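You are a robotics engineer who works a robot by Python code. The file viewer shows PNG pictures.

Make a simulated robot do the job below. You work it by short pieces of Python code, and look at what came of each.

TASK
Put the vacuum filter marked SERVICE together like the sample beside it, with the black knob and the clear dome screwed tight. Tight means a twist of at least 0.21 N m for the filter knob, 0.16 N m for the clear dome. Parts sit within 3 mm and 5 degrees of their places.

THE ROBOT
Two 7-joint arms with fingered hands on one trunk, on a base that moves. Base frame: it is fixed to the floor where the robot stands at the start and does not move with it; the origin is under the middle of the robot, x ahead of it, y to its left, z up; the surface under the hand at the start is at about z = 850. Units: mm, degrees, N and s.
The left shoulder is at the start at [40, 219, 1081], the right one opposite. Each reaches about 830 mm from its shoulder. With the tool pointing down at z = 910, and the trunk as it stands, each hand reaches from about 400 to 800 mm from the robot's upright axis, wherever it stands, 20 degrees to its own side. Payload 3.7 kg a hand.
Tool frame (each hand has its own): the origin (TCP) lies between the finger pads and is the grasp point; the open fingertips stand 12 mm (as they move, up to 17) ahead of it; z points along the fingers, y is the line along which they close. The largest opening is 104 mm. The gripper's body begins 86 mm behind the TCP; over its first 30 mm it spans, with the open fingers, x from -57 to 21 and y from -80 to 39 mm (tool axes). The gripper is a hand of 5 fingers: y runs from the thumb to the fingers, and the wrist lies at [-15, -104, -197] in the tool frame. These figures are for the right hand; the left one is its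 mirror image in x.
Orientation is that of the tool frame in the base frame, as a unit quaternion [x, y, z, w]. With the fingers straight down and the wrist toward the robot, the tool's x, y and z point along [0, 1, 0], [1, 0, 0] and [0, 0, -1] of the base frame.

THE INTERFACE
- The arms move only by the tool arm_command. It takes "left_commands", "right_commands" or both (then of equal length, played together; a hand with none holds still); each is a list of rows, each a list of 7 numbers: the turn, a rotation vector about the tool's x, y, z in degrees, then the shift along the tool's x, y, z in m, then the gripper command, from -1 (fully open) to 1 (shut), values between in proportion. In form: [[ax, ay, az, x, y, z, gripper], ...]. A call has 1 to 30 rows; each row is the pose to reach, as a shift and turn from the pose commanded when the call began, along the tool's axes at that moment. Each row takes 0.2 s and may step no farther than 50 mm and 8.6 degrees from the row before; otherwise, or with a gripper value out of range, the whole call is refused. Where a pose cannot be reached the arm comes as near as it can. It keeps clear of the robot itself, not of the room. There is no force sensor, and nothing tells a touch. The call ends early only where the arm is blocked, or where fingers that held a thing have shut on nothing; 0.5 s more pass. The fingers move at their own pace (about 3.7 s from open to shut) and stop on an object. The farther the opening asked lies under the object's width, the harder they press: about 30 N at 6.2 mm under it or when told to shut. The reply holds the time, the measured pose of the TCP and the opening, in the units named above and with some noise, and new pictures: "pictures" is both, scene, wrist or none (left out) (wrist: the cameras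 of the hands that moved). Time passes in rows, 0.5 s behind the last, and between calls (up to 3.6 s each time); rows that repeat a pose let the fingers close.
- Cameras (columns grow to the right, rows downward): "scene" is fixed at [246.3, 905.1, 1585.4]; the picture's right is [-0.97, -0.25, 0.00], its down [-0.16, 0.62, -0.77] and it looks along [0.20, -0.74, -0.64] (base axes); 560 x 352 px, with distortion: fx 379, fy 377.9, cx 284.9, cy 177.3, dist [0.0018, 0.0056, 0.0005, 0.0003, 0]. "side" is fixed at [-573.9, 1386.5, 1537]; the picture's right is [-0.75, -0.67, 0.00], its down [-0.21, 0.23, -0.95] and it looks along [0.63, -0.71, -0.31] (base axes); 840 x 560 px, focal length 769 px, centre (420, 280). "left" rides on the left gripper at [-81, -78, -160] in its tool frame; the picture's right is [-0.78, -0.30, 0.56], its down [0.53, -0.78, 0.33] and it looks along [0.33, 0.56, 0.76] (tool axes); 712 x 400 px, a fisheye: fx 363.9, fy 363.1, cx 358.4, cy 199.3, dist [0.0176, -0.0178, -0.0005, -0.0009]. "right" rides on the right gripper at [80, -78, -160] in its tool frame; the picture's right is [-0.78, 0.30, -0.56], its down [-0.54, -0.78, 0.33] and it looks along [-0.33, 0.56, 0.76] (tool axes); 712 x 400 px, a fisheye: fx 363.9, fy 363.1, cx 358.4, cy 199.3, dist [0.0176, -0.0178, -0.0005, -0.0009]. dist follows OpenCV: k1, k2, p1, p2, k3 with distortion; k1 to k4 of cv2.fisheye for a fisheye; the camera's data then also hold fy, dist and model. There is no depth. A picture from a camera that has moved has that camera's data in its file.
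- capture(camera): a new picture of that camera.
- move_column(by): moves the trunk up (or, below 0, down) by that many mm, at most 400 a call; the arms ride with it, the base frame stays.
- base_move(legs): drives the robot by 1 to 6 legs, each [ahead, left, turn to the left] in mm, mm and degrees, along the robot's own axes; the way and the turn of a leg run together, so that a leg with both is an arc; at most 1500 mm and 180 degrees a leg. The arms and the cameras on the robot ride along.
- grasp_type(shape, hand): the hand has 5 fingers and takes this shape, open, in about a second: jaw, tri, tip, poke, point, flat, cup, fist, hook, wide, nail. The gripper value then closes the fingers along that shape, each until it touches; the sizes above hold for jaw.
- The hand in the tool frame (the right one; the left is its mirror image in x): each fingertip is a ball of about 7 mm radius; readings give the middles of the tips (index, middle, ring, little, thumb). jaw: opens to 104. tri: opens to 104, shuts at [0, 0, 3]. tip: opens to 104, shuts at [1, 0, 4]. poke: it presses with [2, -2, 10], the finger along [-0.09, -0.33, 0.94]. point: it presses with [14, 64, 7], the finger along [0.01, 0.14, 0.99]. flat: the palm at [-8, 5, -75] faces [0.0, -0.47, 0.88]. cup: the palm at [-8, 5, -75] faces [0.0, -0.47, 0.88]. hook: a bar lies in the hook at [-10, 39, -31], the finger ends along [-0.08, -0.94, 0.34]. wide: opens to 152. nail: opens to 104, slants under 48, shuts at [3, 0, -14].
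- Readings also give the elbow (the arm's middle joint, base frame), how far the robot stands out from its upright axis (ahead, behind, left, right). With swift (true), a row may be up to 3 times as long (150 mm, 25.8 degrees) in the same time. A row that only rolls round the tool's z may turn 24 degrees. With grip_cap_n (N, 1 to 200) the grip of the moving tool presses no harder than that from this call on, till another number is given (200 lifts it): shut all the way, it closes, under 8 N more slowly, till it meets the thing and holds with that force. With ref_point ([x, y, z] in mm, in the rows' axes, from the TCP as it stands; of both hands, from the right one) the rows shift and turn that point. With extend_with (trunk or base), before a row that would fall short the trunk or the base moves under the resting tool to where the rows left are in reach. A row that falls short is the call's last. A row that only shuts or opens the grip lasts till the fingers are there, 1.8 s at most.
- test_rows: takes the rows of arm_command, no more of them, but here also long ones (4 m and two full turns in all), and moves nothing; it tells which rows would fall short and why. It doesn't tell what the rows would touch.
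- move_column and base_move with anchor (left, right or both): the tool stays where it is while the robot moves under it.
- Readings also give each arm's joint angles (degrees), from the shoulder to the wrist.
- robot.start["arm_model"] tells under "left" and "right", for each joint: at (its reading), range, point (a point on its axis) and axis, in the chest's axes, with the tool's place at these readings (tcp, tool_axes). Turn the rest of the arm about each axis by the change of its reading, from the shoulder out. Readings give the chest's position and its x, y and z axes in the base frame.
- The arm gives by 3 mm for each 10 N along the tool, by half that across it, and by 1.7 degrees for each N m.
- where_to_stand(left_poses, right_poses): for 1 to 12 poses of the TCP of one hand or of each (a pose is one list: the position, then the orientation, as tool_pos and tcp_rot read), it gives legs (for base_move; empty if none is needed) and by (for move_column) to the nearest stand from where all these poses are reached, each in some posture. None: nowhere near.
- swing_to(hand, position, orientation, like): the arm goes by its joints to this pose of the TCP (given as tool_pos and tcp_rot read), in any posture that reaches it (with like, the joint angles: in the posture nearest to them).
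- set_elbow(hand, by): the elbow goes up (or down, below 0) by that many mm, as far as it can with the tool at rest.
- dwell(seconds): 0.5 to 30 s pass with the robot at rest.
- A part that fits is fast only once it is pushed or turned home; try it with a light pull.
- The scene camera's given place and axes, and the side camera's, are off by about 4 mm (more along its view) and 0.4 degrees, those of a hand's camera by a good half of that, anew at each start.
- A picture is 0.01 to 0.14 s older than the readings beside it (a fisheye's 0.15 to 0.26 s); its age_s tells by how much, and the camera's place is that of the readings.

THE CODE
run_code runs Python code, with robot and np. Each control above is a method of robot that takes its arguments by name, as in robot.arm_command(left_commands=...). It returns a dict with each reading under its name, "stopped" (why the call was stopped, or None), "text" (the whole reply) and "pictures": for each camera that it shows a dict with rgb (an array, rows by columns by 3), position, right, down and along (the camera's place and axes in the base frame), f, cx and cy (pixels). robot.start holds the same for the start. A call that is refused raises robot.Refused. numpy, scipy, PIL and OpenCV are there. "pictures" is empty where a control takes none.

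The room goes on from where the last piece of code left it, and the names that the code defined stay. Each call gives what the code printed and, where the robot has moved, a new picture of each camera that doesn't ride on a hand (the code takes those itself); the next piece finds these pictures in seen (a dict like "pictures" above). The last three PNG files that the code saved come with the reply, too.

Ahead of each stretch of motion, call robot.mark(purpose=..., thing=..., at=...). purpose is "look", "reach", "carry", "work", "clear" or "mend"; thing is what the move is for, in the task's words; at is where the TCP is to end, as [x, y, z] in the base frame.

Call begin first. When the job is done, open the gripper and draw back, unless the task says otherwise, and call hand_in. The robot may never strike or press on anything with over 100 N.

Request:
begin()

```text
The code runs in /workdir/runs/start0.
time: 0.0
left_tool_pos: [276.9, 379.0, 1220.7]
left_tcp_rot: [0.708, 0.706, -0.001, 0.0]
left_finger_gap: 103.7
left_shape: jaw
left_fingertips: [[-5.8, 57.6, 3.6], [11.3, 59.0, 4.4], [27.4, 60.5, 0.2], [42.4, 56.8, -19.6], [-0.5, -59.6, 2.2]]
left_joint angles: [32.7, 121.4, 17.1, 105.6, 123.2, -91.9, 22.2]
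left_elbow: [-36.5, 486.5, 1234.3]
right_tool_pos: [424.0, 30.0, 1248.3]
right_tcp_rot: [0.707, 0.707, 0.001, 0.0]
right_finger_gap: 103.9
right_shape: jaw
right_fingertips: [[6.1, 57.8, 3.4], [-10.3, 59.2, 4.8], [-27.5, 59.2, 0.2], [-42.8, 57.5, -18.4], [-0.1, -58.5, 1.8]]
right_joint angles: [135.6, 7.3, -79.0, 72.8, -85.2, 103.9, -113.1]
right_elbow: [258.7, -237.8, 1309.0]
trunk travel left (down, up): [-319.0, 153.0]
robot x, y, heading: [2.6, -2.2, -0.1]
stands out: [500.0, 391.0, 566.0, 307.0]
chest position: [0.5, 1.6, 1080.4]
chest axes: [[1.0, 0.0, -0.0002], [0.0, 1.0, -0.0019], [0.0002, 0.0019, 1.0]]
at 0 s; pictures: scene, side
```

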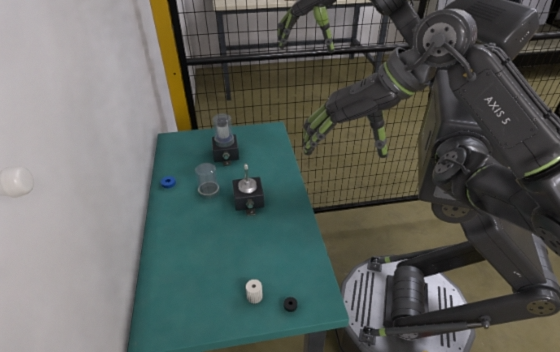

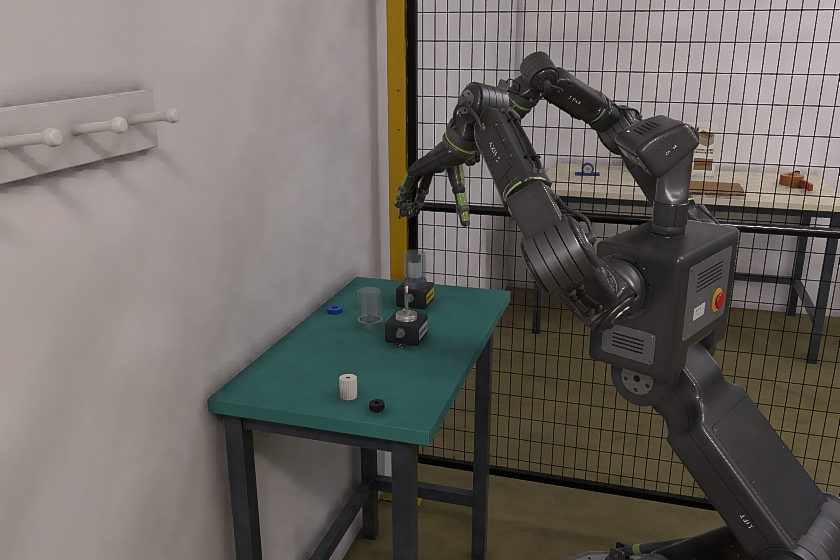

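```python
from PIL import Image
import cv2, json
print({k:v for k,v in robot.start.items() if k not in('pictures','text')})
P={}
for c in ['scene','side','left','right']:
    r=robot.capture(camera=c); P[c]=r['pictures'][c]
    print(c,{k:v for k,v in P[c].items() if k!='rgb'})
def crop(p,box,s,name):
    im=Image.fromarray(p['rgb'] if isinstance(p,dict) else p).crop(box)
    im=im.resize((int(im.width*s),int(im.height*s)),Image.BICUBIC); im.save(name); return im
crop(P['scene'],(140,100,330,330),5,'a.png')
crop(P['side'],(310,235,460,425),6,'b.png')
im=np.vstack([P['left']['rgb'],P['right']['rgb']]); crop(im,(0,0,712,800),1.5,'c.png')
```

```text
{'stopped': None, 'time': 0.0, 'left_tool_pos': [276.9, 379.0, 1220.7], 'left_tcp_rot': [0.708, 0.706, -0.001, 0.0], 'left_finger_gap': 103.7, 'left_shape': 'jaw', 'left_fingertips': [[-5.8, 57.6, 3.6], [11.3, 59.0, 4.4], [27.4, 60.5, 0.2], [42.4, 56.8, -19.6], [-0.5, -59.6, 2.2]], 'left_joint angles': [32.7, 121.4, 17.1, 105.6, 123.2, -91.9, 22.2], 'left_elbow': [-36.5, 486.5, 1234.3], 'right_tool_pos': [424.0, 30.0, 1248.3], 'right_tcp_rot': [0.707, 0.707, 0.001, 0.0], 'right_finger_gap': 103.9, 'right_shape': 'jaw', 'right_fingertips': [[6.1, 57.8, 3.4], [-10.3, 59.2, 4.8], [-27.5, 59.2, 0.2], [-42.8, 57.5, -18.4], [-0.1, -58.5, 1.8]], 'right_joint angles': [135.6, 7.3, -79.0, 72.8, -85.2, 103.9, -113.1], 'right_elbow': [258.7, -237.8, 1309.0], 'trunk travel left (down, up)': [-319.0, 153.0], 'robot x, y, heading': [2.6, -2.2, -0.1], 'stands out': [500.0, 391.0, 566.0, 307.0], 'chest position': [0.5, 1.6, 1080.4], 'chest axes': [[1.0, 0.0, -0.0002], [0.0, 1.0, -0.0019], [0.0002, 0.0019, 1.0]], 'arm_model': {'left': {'at': [32.71, 121.36, 17.11, 105.63, 123.19, -91.86, 22.19], 'range': [[-66.0, 170.0], [-23.0, 147.0], [-147.0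, 147.0], [2.0, 144.0], [-164.0, 164.0], [-115.0, 115.0], [-172.0, 172.0]], 'point': [[39.9, 148.6, 0.9], [39.9, 217.1, 1.0], [13.1, 298.3, 42.8], [-36.0, 484.6, 155.0], [29.6, 464.7, 221.9], [172.8, 389.3, 337.9], [205.9, 389.5, 294.0]], 'axis': [[0.0, -1.0, -0.0019], [0.8413, -0.001, 0.5406], [0.2813, -0.853, -0.4395], [0.6886, 0.4984, -0.5266], [-0.7194, 0.3786, -0.5824], [-0.3009, -0.9255, -0.23], [-0.6024, -0.0025, 0.7982]], 'slides': [False, False, False, False, False, False, False], 'tcp': [277.4, 374.9, 140.7], 'tool_axes': [[-0.0007, 1.0, 0.0026], [1.0, 0.0007, 0.0007], [0.0007, 0.0026, -1.0]]}, 'right': {'at': [135.56, 7.32, -79.03, 72.76, -85.22, 103.9, -113.12], 'range': [[-66.0, 170.0], [-23.0, 147.0], [-147.0, 147.0], [2.0, 144.0], [-164.0, 164.0], [-115.0, 115.0], [-172.0, 172.0]], 'point': [[39.9, -152.7, 0.3], [39.9, -221.2, 0.2], [105.9, -233.4, 67.5], [259.2, -242.6, 229.2], [287.7, -167.3, 281.2], [319.4, 10.2, 365.6], [352.5, 10.4, 321.7]], 'axis': [[0.0, -1.0, -0.0019], [0.714, 0.0013, -0.7001], [0.6944, -0.1287, 0.708], [-0.7179, -0.1901, 0.6697], [0.1596, 0.8914, 0.4241], [-0.735, 0.3941, -0.5517], [0.6014, 0.003, -0.799]], 'slides': [False, False, False, False, False, False, False], 'tcp': [423.8, 25.9, 168.3], 'tool_axes': [[-0.0006, 1.0, 0.0033], [1.0, 0.0006, -0.0006], [-0.0006, 0.0033, -1.0]]}}}
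scene {'position': array([ 246.3,  905.1, 1585.4]), 'right': array([-0.9672, -0.2541,  0.    ]), 'down': array([-0.1621,  0.6168, -0.7703]), 'along': array([ 0.1957, -0.745 , -0.6377]), 'f': 379.0, 'cx': 284.9, 'cy': 177.3, 'fy': 377.9, 'dist': array([0.0018, 0.0056, 0.0005, 0.0003, 0.    ]), 'model': 'radial', 'age_s': 0.033}
side {'position': array([-573.9, 1386.5, 1537. ]), 'right': array([-0.7454, -0.6666,  0.    ]), 'down': array([-0.2099,  0.2347, -0.9491]), 'along': array([ 0.6327, -0.7075, -0.3148]), 'f': 769.3, 'cx': 420.0, 'cy': 280.0, 'age_s': 0.034}
left {'position': array([ 199.5,  300.4, 1378.8]), 'right': array([-0.2951, -0.777 , -0.5561]), 'down': array([-0.7771,  0.5338, -0.3336]), 'along': array([ 0.556 ,  0.3337, -0.7613]), 'f': 363.9, 'cx': 358.4, 'cy': 199.3, 'fy': 363.1, 'dist': array([ 0.0176, -0.0178, -0.0005, -0.0009]), 'model': 'fisheye', 'age_s': 0.233}
right {'position': array([ 345.4,  112.3, 1407.6]), 'right': array([ 0.2955, -0.7759,  0.5574]), 'down': array([-0.7766, -0.5348, -0.3328]), 'along': array([ 0.5563, -0.3346, -0.7606]), 'f': 363.9, 'cx': 358.4, 'cy': 199.3, 'fy': 363.1, 'dist': array([ 0.0176, -0.0178, -0.0005, -0.0009]), 'model': 'fisheye', 'age_s': 0.227}
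at 0 s; pictures: a.png, b.png, c.png
```

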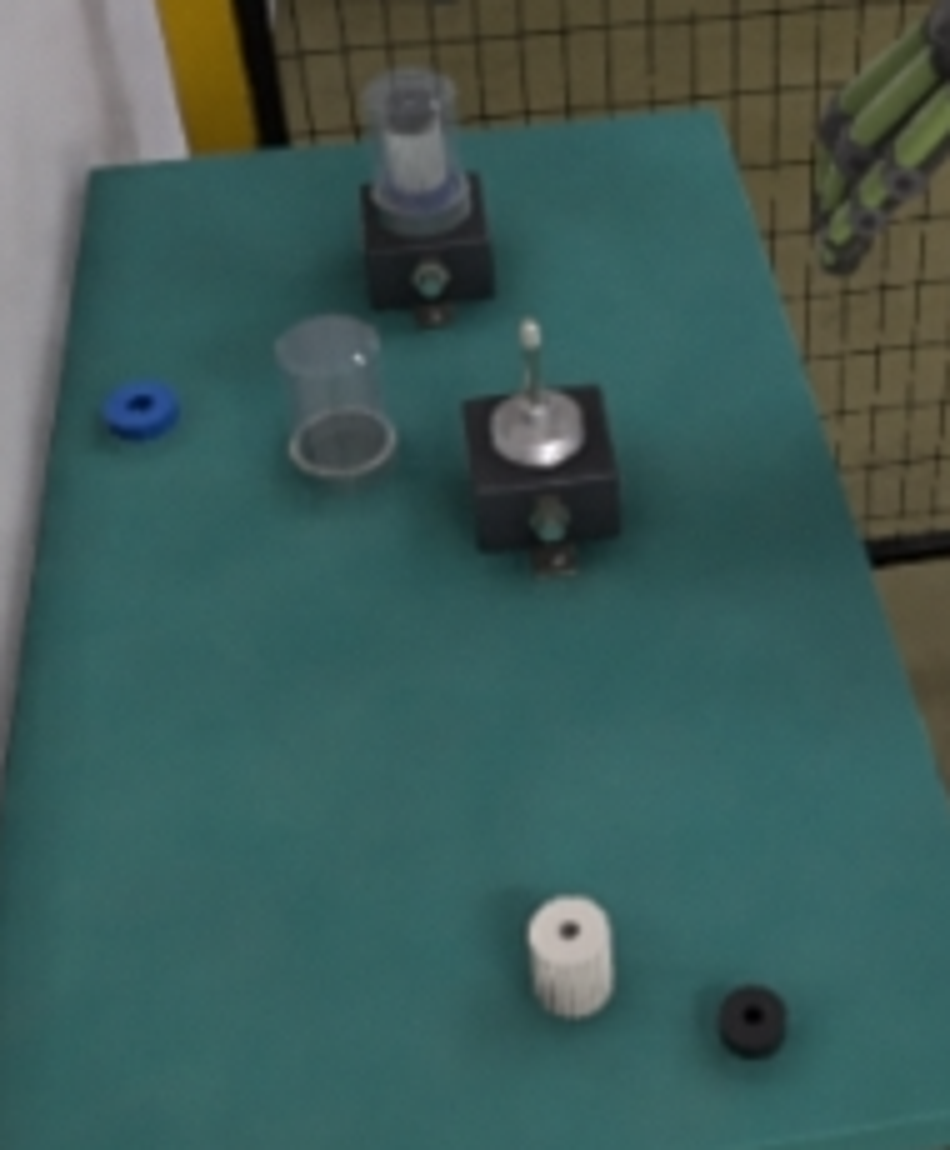

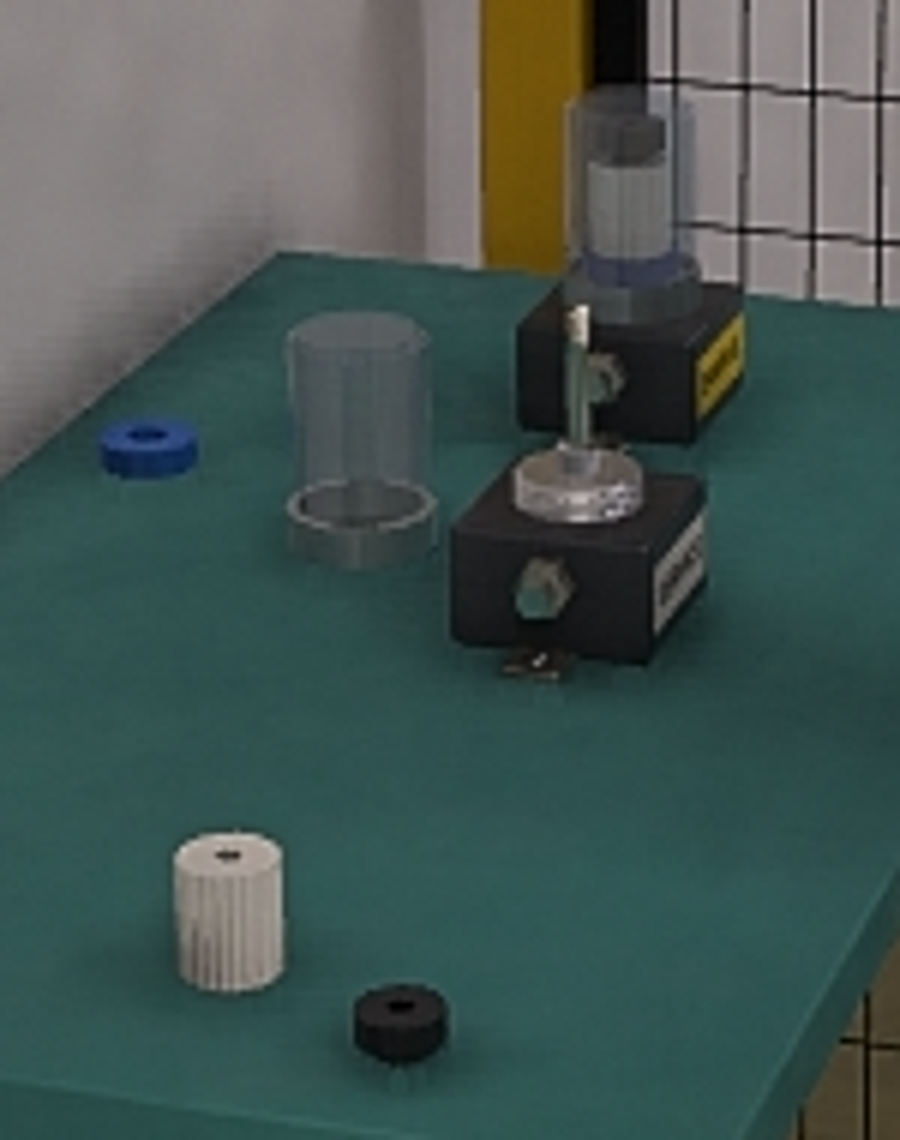

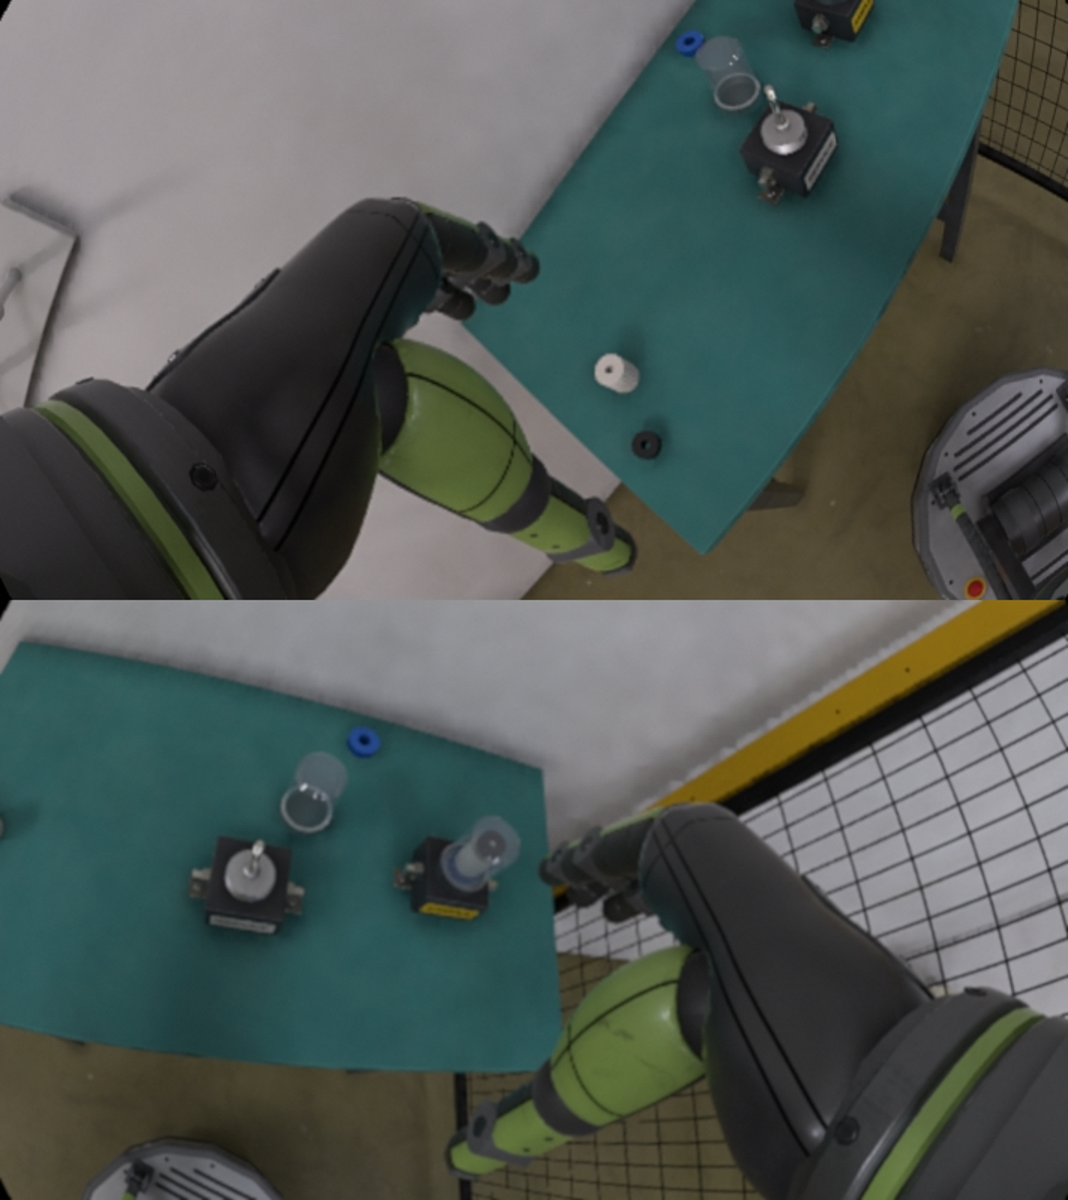

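```python
from scipy.spatial.transform import Rotation as Rot
from scipy.optimize import least_squares
from PIL import ImageDraw
def cap(c,n=8):
    ps=[robot.capture(camera=c)['pictures'][c] for i in range(n)]
    p=dict(ps[-1]); p['rgb']=np.clip(np.mean([q['rgb'].astype(float) for q in ps],0)+.5,0,255).astype(np.uint8)
    for k in ['position','right','down','along']: p[k]=np.mean([q[k] for q in ps],0)
    p['name']=c
    return p
def camR(p):
    M=np.array([p['right'],p['down'],p['along']],float); u,s,v=np.linalg.svd(M); return u@v
def proj(p,X):
    X=np.atleast_2d(np.array(X,float)); c=(X-p['position'])@camR(p).T
    f=p['f']; fy=p.get('fy',f); m=p.get('model')
    if m=='fisheye':
        r=np.hypot(c[:,0],c[:,1])+1e-12; th=np.arctan2(r,c[:,2]); k=p['dist']
        td=th*(1+k[0]*th**2+k[1]*th**4+k[2]*th**6+k[3]*th**8); x=c[:,0]/r*td; y=c[:,1]/r*td
    else:
        x=c[:,0]/c[:,2]; y=c[:,1]/c[:,2]
        if m=='radial':
            k1,k2,p1,p2,k3=p['dist']; r2=x*x+y*y; d=1+k1*r2+k2*r2**2+k3*r2**3
            x,y=x*d+2*p1*x*y+p2*(r2+2*x*x), y*d+p1*(r2+2*y*y)+2*p2*x*y
    return np.stack([f*x+p['cx'],fy*y+p['cy']],1)
def ray(p,uv):
    f=p['f']; fy=p.get('fy',f); m=p.get('model'); x=(uv[0]-p['cx'])/f; y=(uv[1]-p['cy'])/fy
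    if m=='fisheye':
        td=np.hypot(x,y); th=td; k=p['dist']
        for i in range(20): th=td/(1+k[0]*th**2+k[1]*th**4+k[2]*th**6+k[3]*th**8)
        c=np.array([x/td*np.sin(th),y/td*np.sin(th),np.cos(th)])
    else:
        if m=='radial':
            x,y=cv2.undistortPoints(np.array([[[x,y]]],float),np.eye(3),np.array(p['dist']))[0,0]
        c=np.array([x,y,1.]); c/=np.linalg.norm(c)
    return camR(p).T@c
def onz(p,uv,z):
    d=ray(p,uv); return p['position']+d*(z-p['position'][2])/d[2]
def tri(obs):
    A=np.zeros((3,3)); b=np.zeros(3)
    for p,uv in obs:
        d=ray(p,uv); M=np.eye(3)-np.outer(d,d); A+=M; b+=M@p['position']
    X=np.linalg.solve(A,b)
    s=least_squares(lambda X:np.concatenate([proj(p,X)[0]-uv for p,uv in obs]),X)
    return s.x, s.fun.round(1)
def zoom(p,c,h,s,gam=1.0,pts=None,lines=None,grid=True):
    # centre c, half-size h; pixel centres at integer coordinates
    if np.isscalar(h): h=(h,h)
    x0=int(c[0]-h[0]); y0=int(c[1]-h[1])
    im=Image.fromarray((255*(p['rgb']/255.)**gam).astype(np.uint8)).crop((x0,y0,x0+2*h[0],y0+2*h[1])).resize((2*h[0]*s,2*h[1]*s),Image.BICUBIC)
    d=ImageDraw.Draw(im); T=lambda u,v:((u-x0+.5)*s,(v-y0+.5)*s)
    st=5 if s>=10 else (10 if s>=4 else 50)
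    if grid:
      for u in range((x0//st+1)*st,x0+2*h[0],st):
        X=T(u,0)[0]; d.line([(X,0),(X,8)],fill='yellow'); d.text((X-8,9),str(u),fill='yellow')
        for v in range((y0//st+1)*st,y0+2*h[1],st): d.point(T(u,v),fill='yellow')
      for v in range((y0//st+1)*st,y0+2*h[1],st):
        Y=T(0,v)[1]; d.line([(0,Y),(8,Y)],fill='yellow'); d.text((10,Y-5),str(v),fill='yellow')
    if pts is not None:
        for u,v in pts:
            X,Y=T(u,v); d.ellipse([X-1,Y-1,X+1,Y+1],fill='red')
    if lines is not None:
        for L in lines: d.line([T(*q) for q in L],fill='red')
    return im
def tile(ims,name,cols=2):
    w=max(i.width for i in ims); h=max(i.height for i in ims); rows=(len(ims)+cols-1)//cols
    o=Image.new('RGB',(w*cols,h*rows))
    for k,i in enumerate(ims): o.paste(i,((k%cols)*w,(k//cols)*h))
    o.save(name)
P0={c:cap(c,12) for c in ['scene','side','left','right']}
tile([zoom(P0['scene'],(248,188),30,10,.7),zoom(P0['side'],(406,314),(30,34),10,.7),zoom(P0['left'],(525,95),40,8,.7),zoom(P0['right'],(166,190),40,8,.7)],'a.png')
tile([zoom(P0['scene'],(225,140),30,10,.7),zoom(P0['side'],(415,278),32,10,.7),zoom(P0['right'],(307,178),40,8,.7),zoom(P0['right'],(220,120),40,8,.7)],'b.png')
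tile([zoom(P0['scene'],(188,180),32,10,.7),zoom(P0['side'],(355,308),32,10,.7),zoom(P0['left'],(480,42),40,8,.7)],'c.png')
```

```text
at 0 s; pictures: a.png, b.png, c.png
```

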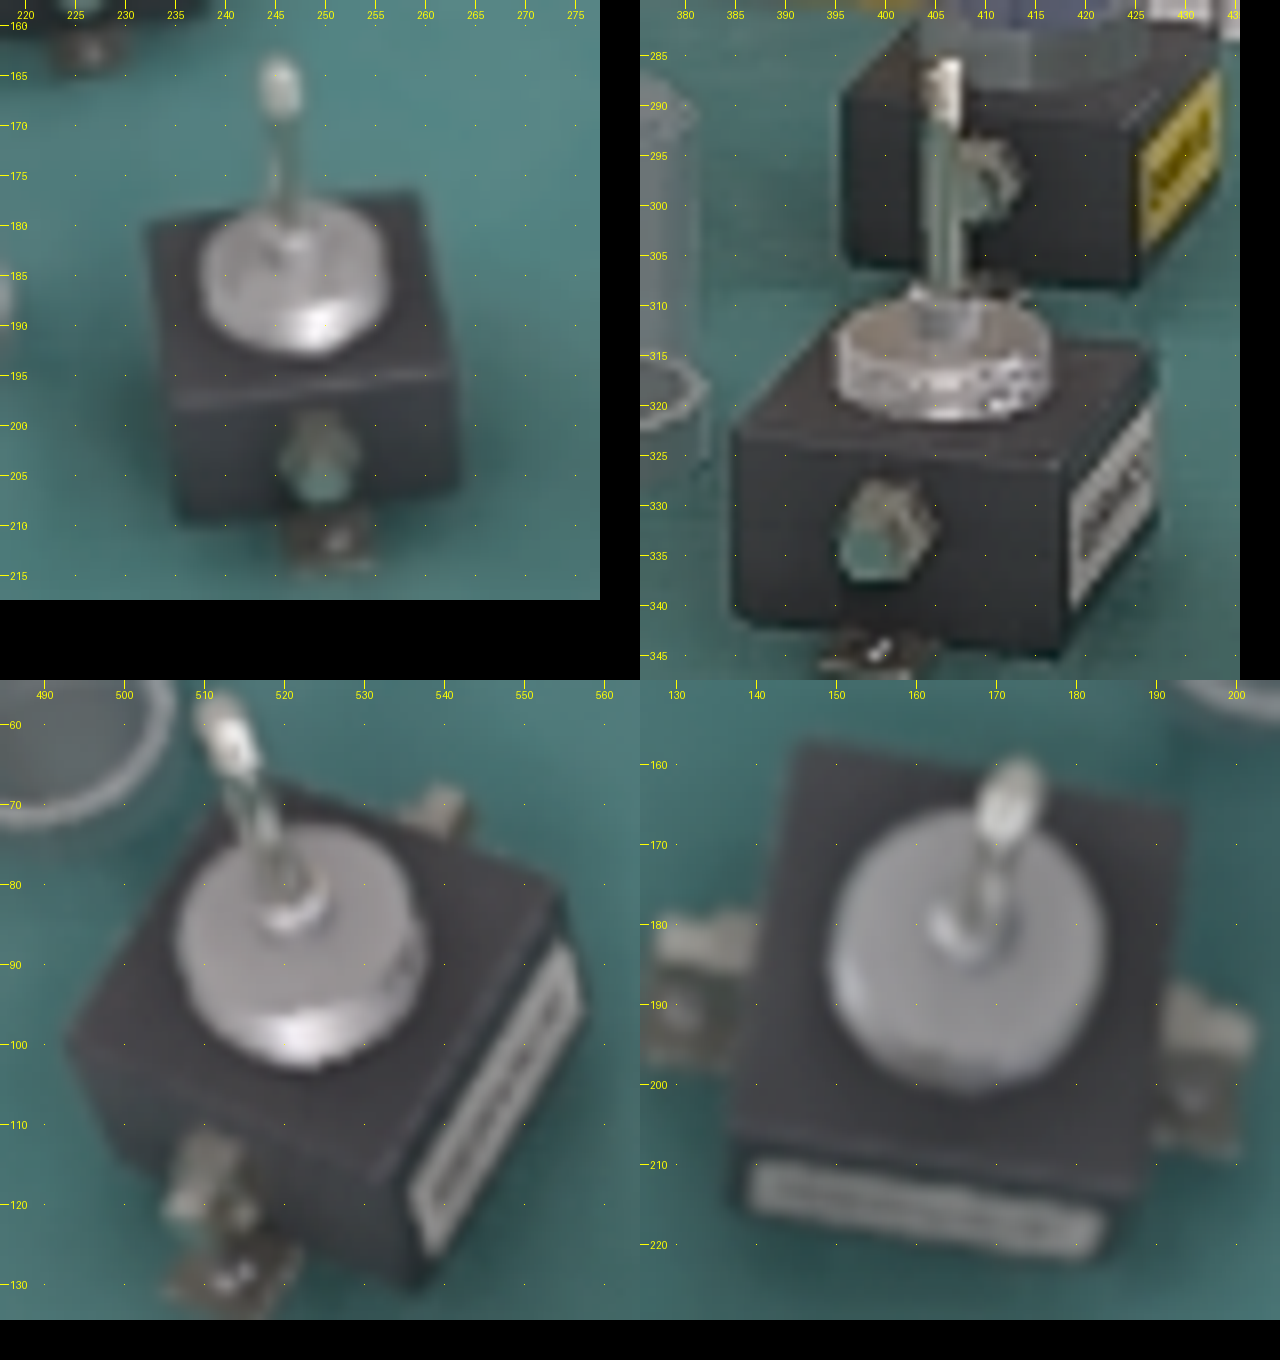

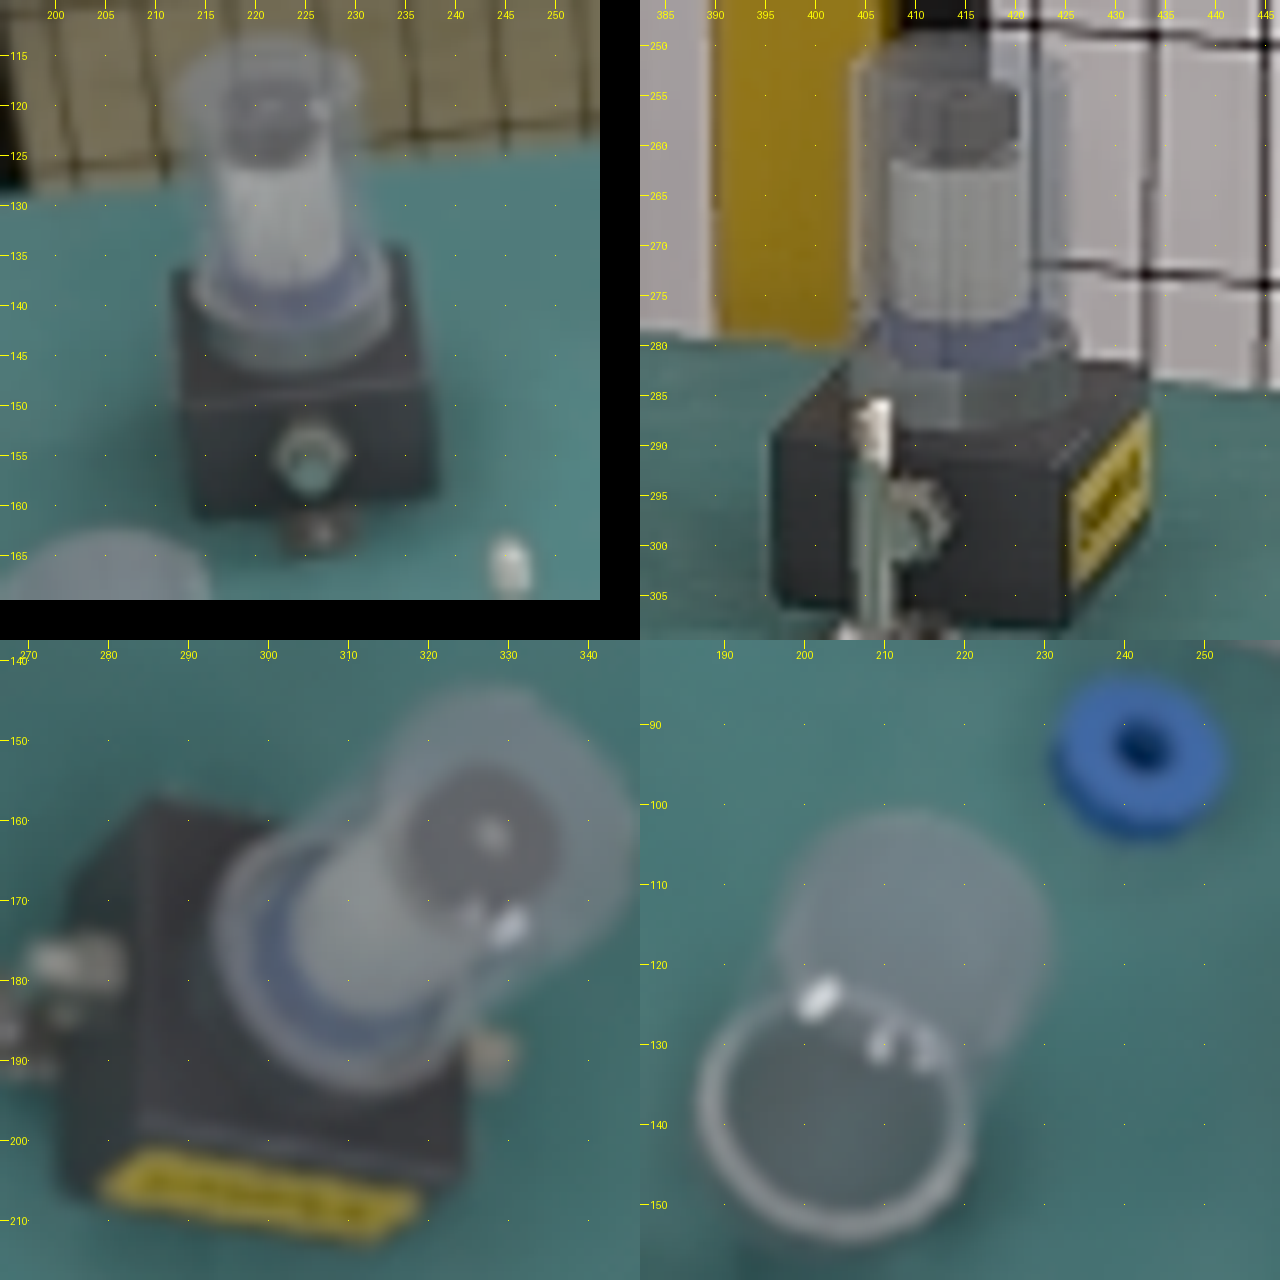

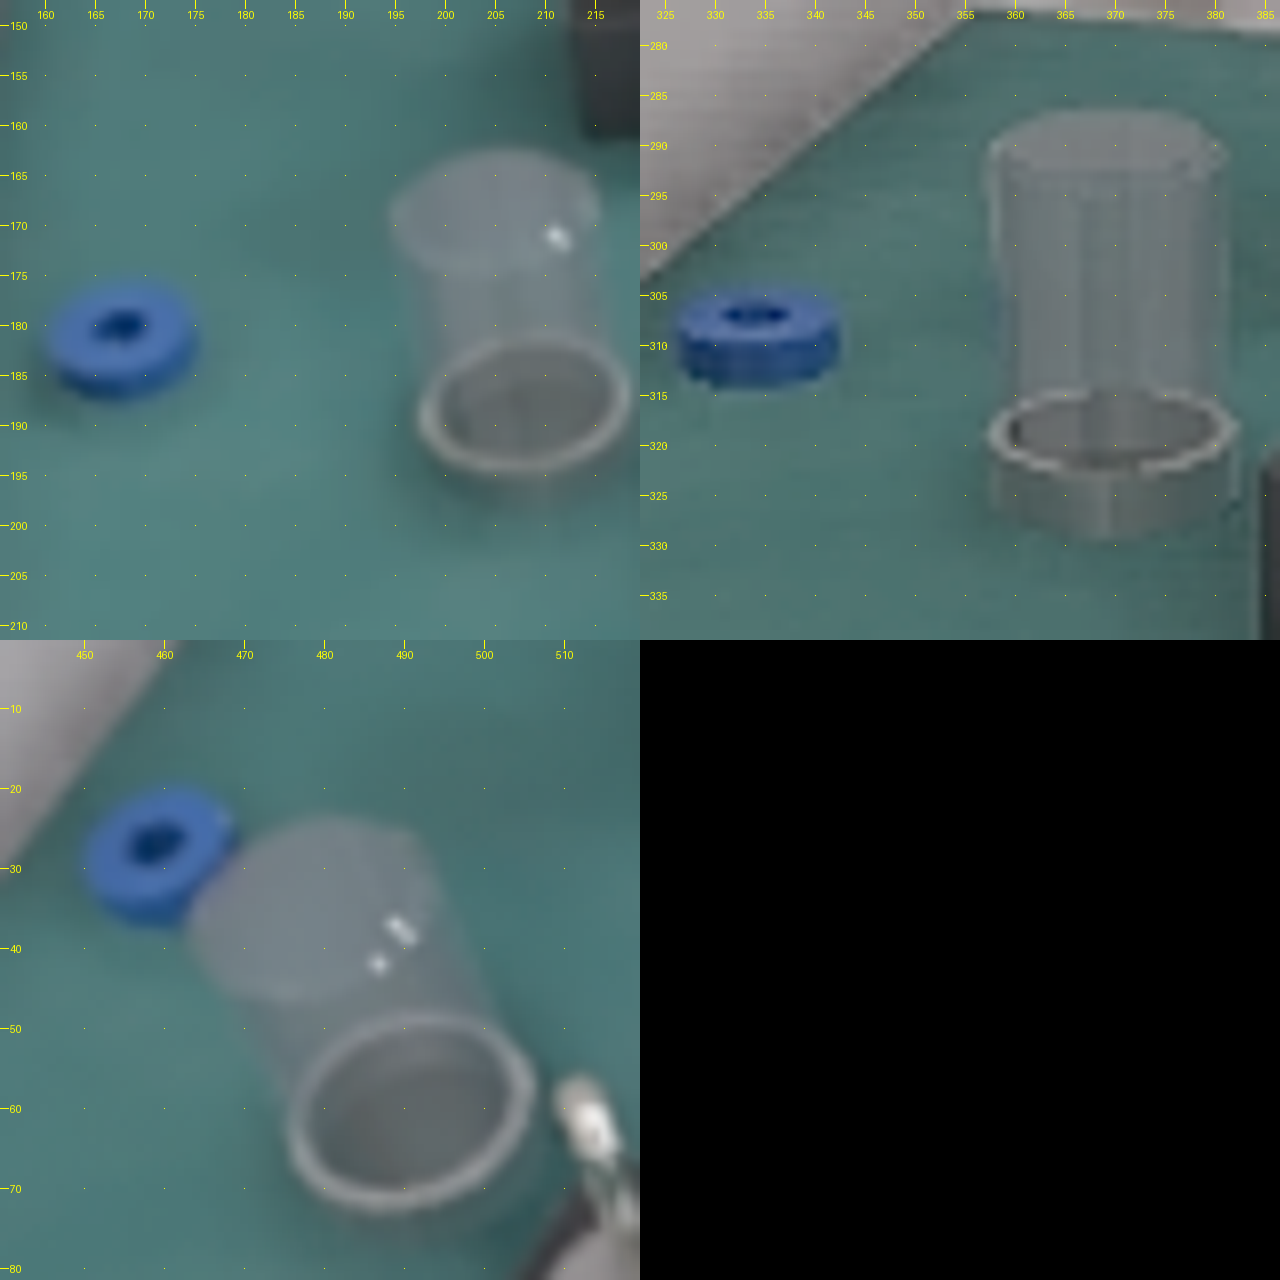

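```python
tile([zoom(P0['scene'],(272,296),32,10,.6),zoom(P0['side'],(362,394),32,10,.6),zoom(P0['left'],(420,272),40,8,.6)],'a.png')
S,D,L,R=[P0[c] for c in ['scene','side','left','right']]
pts={
'studtop':[(S,(245.3,164.2)),(D,(405.8,285.7)),(L,(511.7,58.3)),(R,(172.6,162.2))],
'ringtop':[(S,(167.5,180)),(D,(334,306.9)),(L,(459,26.8)),(R,(242.4,92.9))],
'dometop':[(S,(205,168.3)),(D,(369.3,290.2)),(L,(478.5,35)),(R,(213.8,116.5))],
'domecol':[(S,(208,187.8)),(D,(369.8,318.5)),(L,(490.8,60.2)),(R,(203.9,138.4))],
'bosstop':[(S,(246.8,184)),(D,(405.9,312.7)),(L,(521.3,85)),(R,(166.4,182))],
'c_fl':[(S,(262.6,194.6)),(D,(417.5,326)),(L,(532,117.3)),(R,(136.6,206.5))],
'c_bl':[(S,(234.5,197.8)),(D,(384.6,322.7)),(L,(492.3,99.5)),(R,(145.6,156.5))],
'c_fr':[(S,(259.3,176.5)),(D,(427.2,314.3)),(L,(554.5,80)),(R,(187.7,213.5))],
'c_br':[(S,(231.8,179.8)),(R,(194,166))],
}
for k,v in pts.items(): 
    X,r=tri(v); print(k,X.round(1),r)
```

```text
studtop [544.  179.  978.7] [-0.2  2.1  1.6 -0.4 -0.  -0.5  0.  -0.6]
ringtop [795.5 173.7 864.7] [-0.3  2.4  1.6 -0.7 -0.1 -0.3  0.5 -0.7]
dometop [663.3 177.7 939.5] [-0.1  2.2  1.6 -0.2 -0.1 -0.7  0.1 -0.7]
domecol [664.2 177.5 868. ] [ 0.   2.1  1.5 -0.5 -0.2 -0.4  0.3 -0.7]
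bosstop [543.8 179.7 913.3] [-0.   1.4  1.6 -0.2  0.1 -0.2  0.1 -0.9]
c_fl [493.  197.5 900.1] [ 0.3  1.9  1.3 -0.5  0.4 -0.5 -0.  -0.9]
c_bl [563.1 229.6 900. ] [-0.5  2.1  1.6 -0.9 -0.2 -0.3  0.2 -0.2]
c_fr [525.1 129.1 901.2] [-0.1  2.   1.  -0.8 -0.  -0.4  0.1 -0.2]
c_br [592.7 159.9 905. ] [ 0.9  0.5  0.3 -0.4]
at 0 s; pictures: a.png
```

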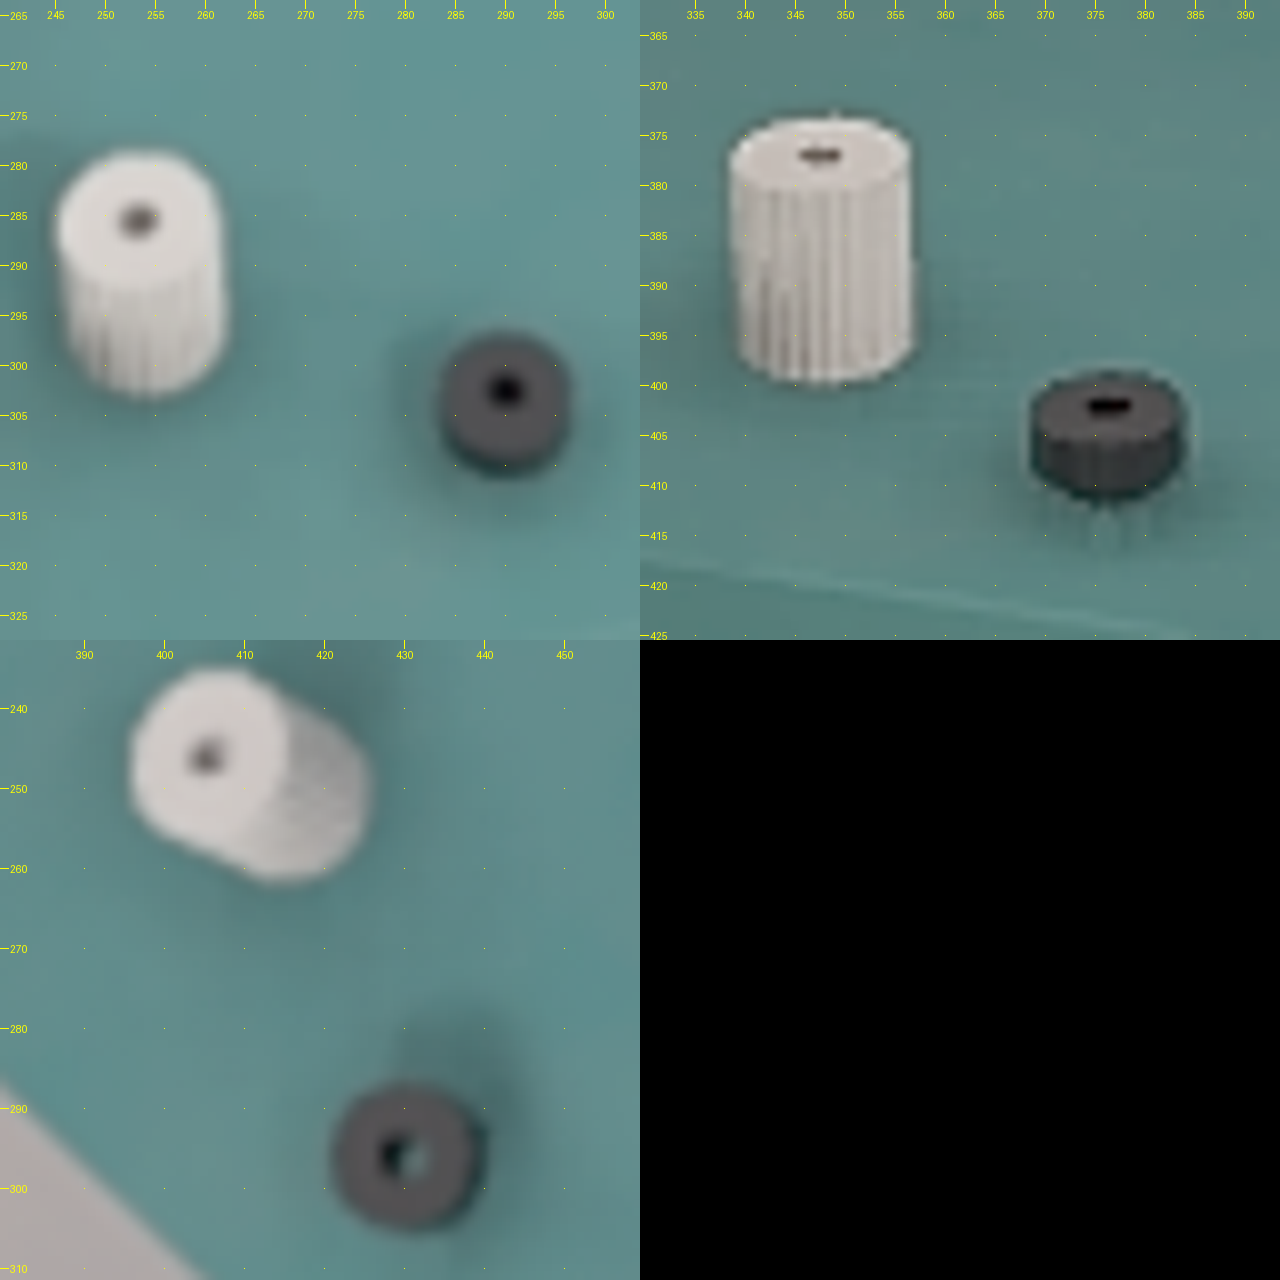

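```python
pts['elemtop']=[(S,(253.3,285.6)),(D,(347.5,377)),(L,(405.3,246.2))]
pts['knobtop']=[(S,(290.1,302.6)),(D,(376.3,402.1)),(L,(429.7,295.8))]
pts['s_knobtop']=[(S,(221.5,120.3)),(D,(414.3,255)),(R,(328,161.8))]
for k in ['elemtop','knobtop','s_knobtop']: 
    X,r=tri(pts[k]); print(k,X.round(1),r)
def stretch(p,c,h):
    q=dict(p); a=p['rgb'].astype(float); w=a[max(0,int(c[1]-h)):int(c[1]+h),max(0,int(c[0]-h)):int(c[0]+h)]
    lo,hi=np.percentile(w,1),np.percentile(w,99.8); q['rgb']=np.clip((a-lo)/(hi-lo)*255,0,255).astype(np.uint8); return q
D2=cap('side',40)
tile([zoom(stretch(D2,(376,408),14),(376,408),14,22,.8),zoom(stretch(S,(290,306),14),(290,306),14,22,.8),zoom(stretch(L,(432,294),14),(432,294),14,22,.8),zoom(stretch(D2,(414,262),14),(414,262),14,22,1)],'a.png')
```

```text
elemtop [431.7 468.  891.6] [-0.6  2.1  1.6 -0.9 -0.1 -0.7]
knobtop [350.1 471.6 866.7] [-0.6  1.8  1.6 -0.8 -0.3 -0.6]
s_knobtop [684.2  -5.2 982.4] [-0.   1.8  1.7 -0.3  0.4 -1. ]
at 0 s; pictures: a.png
```

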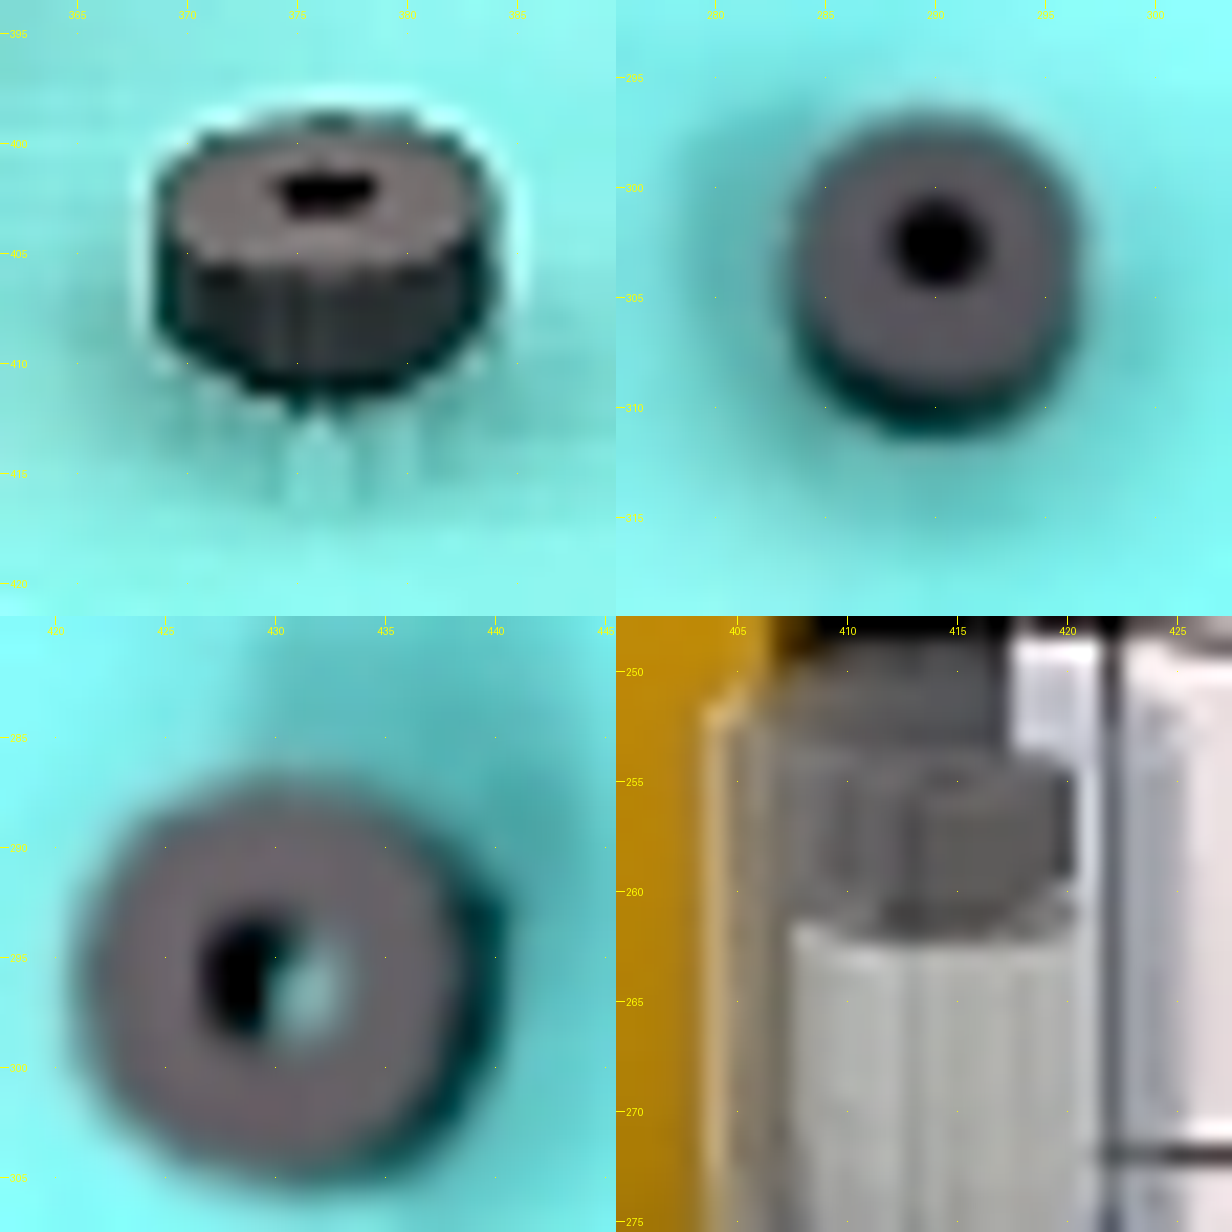

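```python
for n,o in {'far back':[(S,(157.5,133.5)),(D,(356,276.7))],'far front':[(S,(283.5,121.3)),(D,(511,291))],'near front':[(S,(348.5,317)),(D,(430,433)),(L,(470,369))],'near back':[(D,(208,401)),(R,(14,28))]}.items():
    print(n,tri(o))
# wall/floor junction
for uv in [(352,398),(410,325)]: print('wall floor?',onz(L,uv,0))
def state(): return robot.capture(camera='scene')
r=state(); print(r.keys())
def pose(r,h='left'): return np.array(r[h+'_tool_pos'],float),Rot.from_quat(r[h+'_tcp_rot'])
RD=Rot.from_matrix(np.array([[0,1,0],[1,0,0],[0,0,-1.]]).T)
def yawR(a): return Rot.from_euler('z',a,degrees=True)*RD
def rel(p0,R0,p,Rr,g): return list((R0.inv()*Rr).as_rotvec(degrees=True))+list(R0.inv().apply(np.array(p,float)-p0)/1000)+[g]
p0,R0=pose(robot.start)
for n,p in {'ring':(795,174,866),'dome':(664,177,925),'elem':(432,468,890),'knob':(350,472,867),'stud':(544,179,985)}.items():
    for a in [-30,0,25,50]:
        t=robot.test_rows(left_commands=[rel(p0,R0,p,yawR(a),0)])
        print(n,a,t['text'][:260])
```

```text
far back (array([971.31287738, -69.01028476, 847.97295875]), array([-1.1,  1.4,  1.2, -0.8]))
far front (array([ 559.93308649, -256.49633604,  851.05842827]), array([-0.8,  1.4,  0.8, -0.9]))
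near front (array([224.64280642, 463.2127633 , 846.91810892]), array([-0.1,  2.8,  1.3, -1.6,  0.2, -1. ]))
near back (array([631.48241756, 657.65031412, 842.26882025]), array([-0.1, -0.1, -0. ,  0.1]))
wall floor? [3.30236767e+02 1.27382918e+03 2.27373675e-13]
wall floor? [5.28994930e+02 8.88956433e+02 2.27373675e-13]
dict_keys(['stopped', 'text', 'taken', 'pictures'])
ring -30 left hand would fall short: row 1 (row 1: joint 1, 2 at its end (1 is at the shoulder); short by 171.0 mm and 7.0 degrees; no clear posture reaches the last pose from here; it does with the base 200.0 mm ahead and 0.0 to the left; with extend_with the robot lo
ring 0 left hand would fall short: row 1 (row 1: joint 1, 2 at its end (1 is at the shoulder); short by 174.0 mm and 0.0 degrees; no clear posture reaches the last pose from here; it does with the base 100.0 mm ahead and 0.0 to the left; with extend_with the robot lo
ring 25 left hand would fall short: row 1 (row 1: joint 1, 2 at its end (1 is at the shoulder); short by 193.0 mm and 7.0 degrees; no clear posture reaches the last pose from here; it does with the base 100.0 mm ahead and 0.0 to the left; with extend_with the robot lo
ring 50 left hand would fall short: row 1 (row 1: joint 1, 2 at its end (1 is at the shoulder); short by 220.0 mm and 16.0 degrees; no clear posture reaches the last pose from here; it does with the base 200.0 mm ahead and 0.0 to the left; with extend_with the robot l
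dome -30 left hand would fall short: row 1 (row 1: joint 1, 2 at its end (1 is at the shoulder); short by 31.0 mm and 2.0 degrees; another posture of the arm reaches the last pose; with extend_with the robot looks for a place from which the rows are in reach)
left fing
dome 0 left hand would fall short: row 1 (row 1: joint 1, 2 at its end (1 is at the shoulder); short by 40.0 mm and 0.0 degrees; another posture of the arm reaches the last pose; with extend_with the robot looks for a place from which the rows are in reach)
left fing
dome 25 left hand would fall short: row 1 (row 1: joint 1, 2 at its end (1 is at the shoulder); short by 70.0 mm and 3.0 degrees; another posture of the arm reaches the last pose; with extend_with the robot looks for a place from which the rows are in reach)
left fing
dome 50 left hand would fall short: row 1 (row 1: joint 1, 2 at its end (1 is at the shoulder); short by 107.0 mm and 10.0 degrees; another posture of the arm reaches the last pose; with extend_with the robot looks for a place from which the rows are in reach)
left fi
elem -30 every row is in reach
left fingertips at the last pose, as now bent (base frame): [[480.0, 434.0, 887.0], [490.0, 448.0, 886.0], [499.0, 463.0, 890.0], [504.0, 477.0, 909.0], [382.0, 498.0, 888.0]]
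elem 0 every row is in reach
left fingertips at the last pose, as now bent (base frame): [[491.0, 462.0, 887.0], [492.0, 479.0, 886.0], [493.0, 496.0, 890.0], [490.0, 511.0, 909.0], [374.0, 468.0, 888.0]]
elem 25 every row is in reach
left fingertips at the last pose, as now bent (base frame): [[488.0, 488.0, 887.0], [482.0, 503.0, 886.0], [475.0, 519.0, 890.0], [466.0, 531.0, 909.0], [380.0, 443.0, 888.0]]
elem 50 every row is in reach
left fingertips at the last pose, as now bent (base frame): [[475.0, 509.0, 887.0], [462.0, 521.0, 886.0], [450.0, 532.0, 890.0], [436.0, 540.0, 909.0], [395.0, 423.0, 888.0]]
knob -30 every row is in reach
left fingertips at the last pose, as now bent (base frame): [[398.0, 438.0, 864.0], [408.0, 452.0, 863.0], [417.0, 466.0, 867.0], [422.0, 481.0, 886.0], [300.0, 501.0, 865.0]]
knob 0 every row is in reach
left fingertips at the last pose, as now bent (base frame): [[409.0, 466.0, 864.0], [410.0, 483.0, 863.0], [411.0, 500.0, 867.0], [408.0, 515.0, 886.0], [292.0, 472.0, 865.0]]
knob 25 every row is in reach
left fingertips at the last pose, as now bent (base frame): [[406.0, 491.0, 864.0], [400.0, 507.0, 863.0], [393.0, 523.0, 867.0], [384.0, 535.0, 886.0], [298.0, 447.0, 865.0]]
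knob 50 every row is in reach
left fingertips at the last pose, as now bent (base frame): [[393.0, 513.0, 864.0], [380.0, 524.0, 863.0], [368.0, 536.0, 867.0], [354.0, 543.0, 886.0], [313.0, 427.0, 865.0]]
stud -30 every row is in reach
left fingertips at the last pose, as now bent (base frame): [[593.0, 146.0, 982.0], [603.0, 160.0, 981.0], [612.0, 174.0, 985.0], [617.0, 189.0, 1004.0], [495.0, 209.0, 983.0]]
stud 0 every row is in reach
left fingertips at the last pose, as now bent (base frame): [[604.0, 174.0, 982.0], [605.0, 191.0, 981.0], [606.0, 208.0, 985.0], [603.0, 223.0, 1004.0], [487.0, 179.0, 983.0]]
stud 25 every row is in reach
left fingertips at the last pose, as now bent (base frame): [[601.0, 199.0, 982.0], [595.0, 215.0, 981.0], [588.0, 230.0, 985.0], [579.0, 243.0, 1004.0], [492.0, 154.0, 983.0]]
stud 50 left hand would fall short: row 1 (row 1: joint 1, 2 at its end (1 is at the shoulder); short by 24.0 mm and 3.0 degrees; another posture of the arm reaches the last pose; with extend_with the robot looks for a place from which the rows are in reach)
left fing
at 0 s; pictures: scene, side
```

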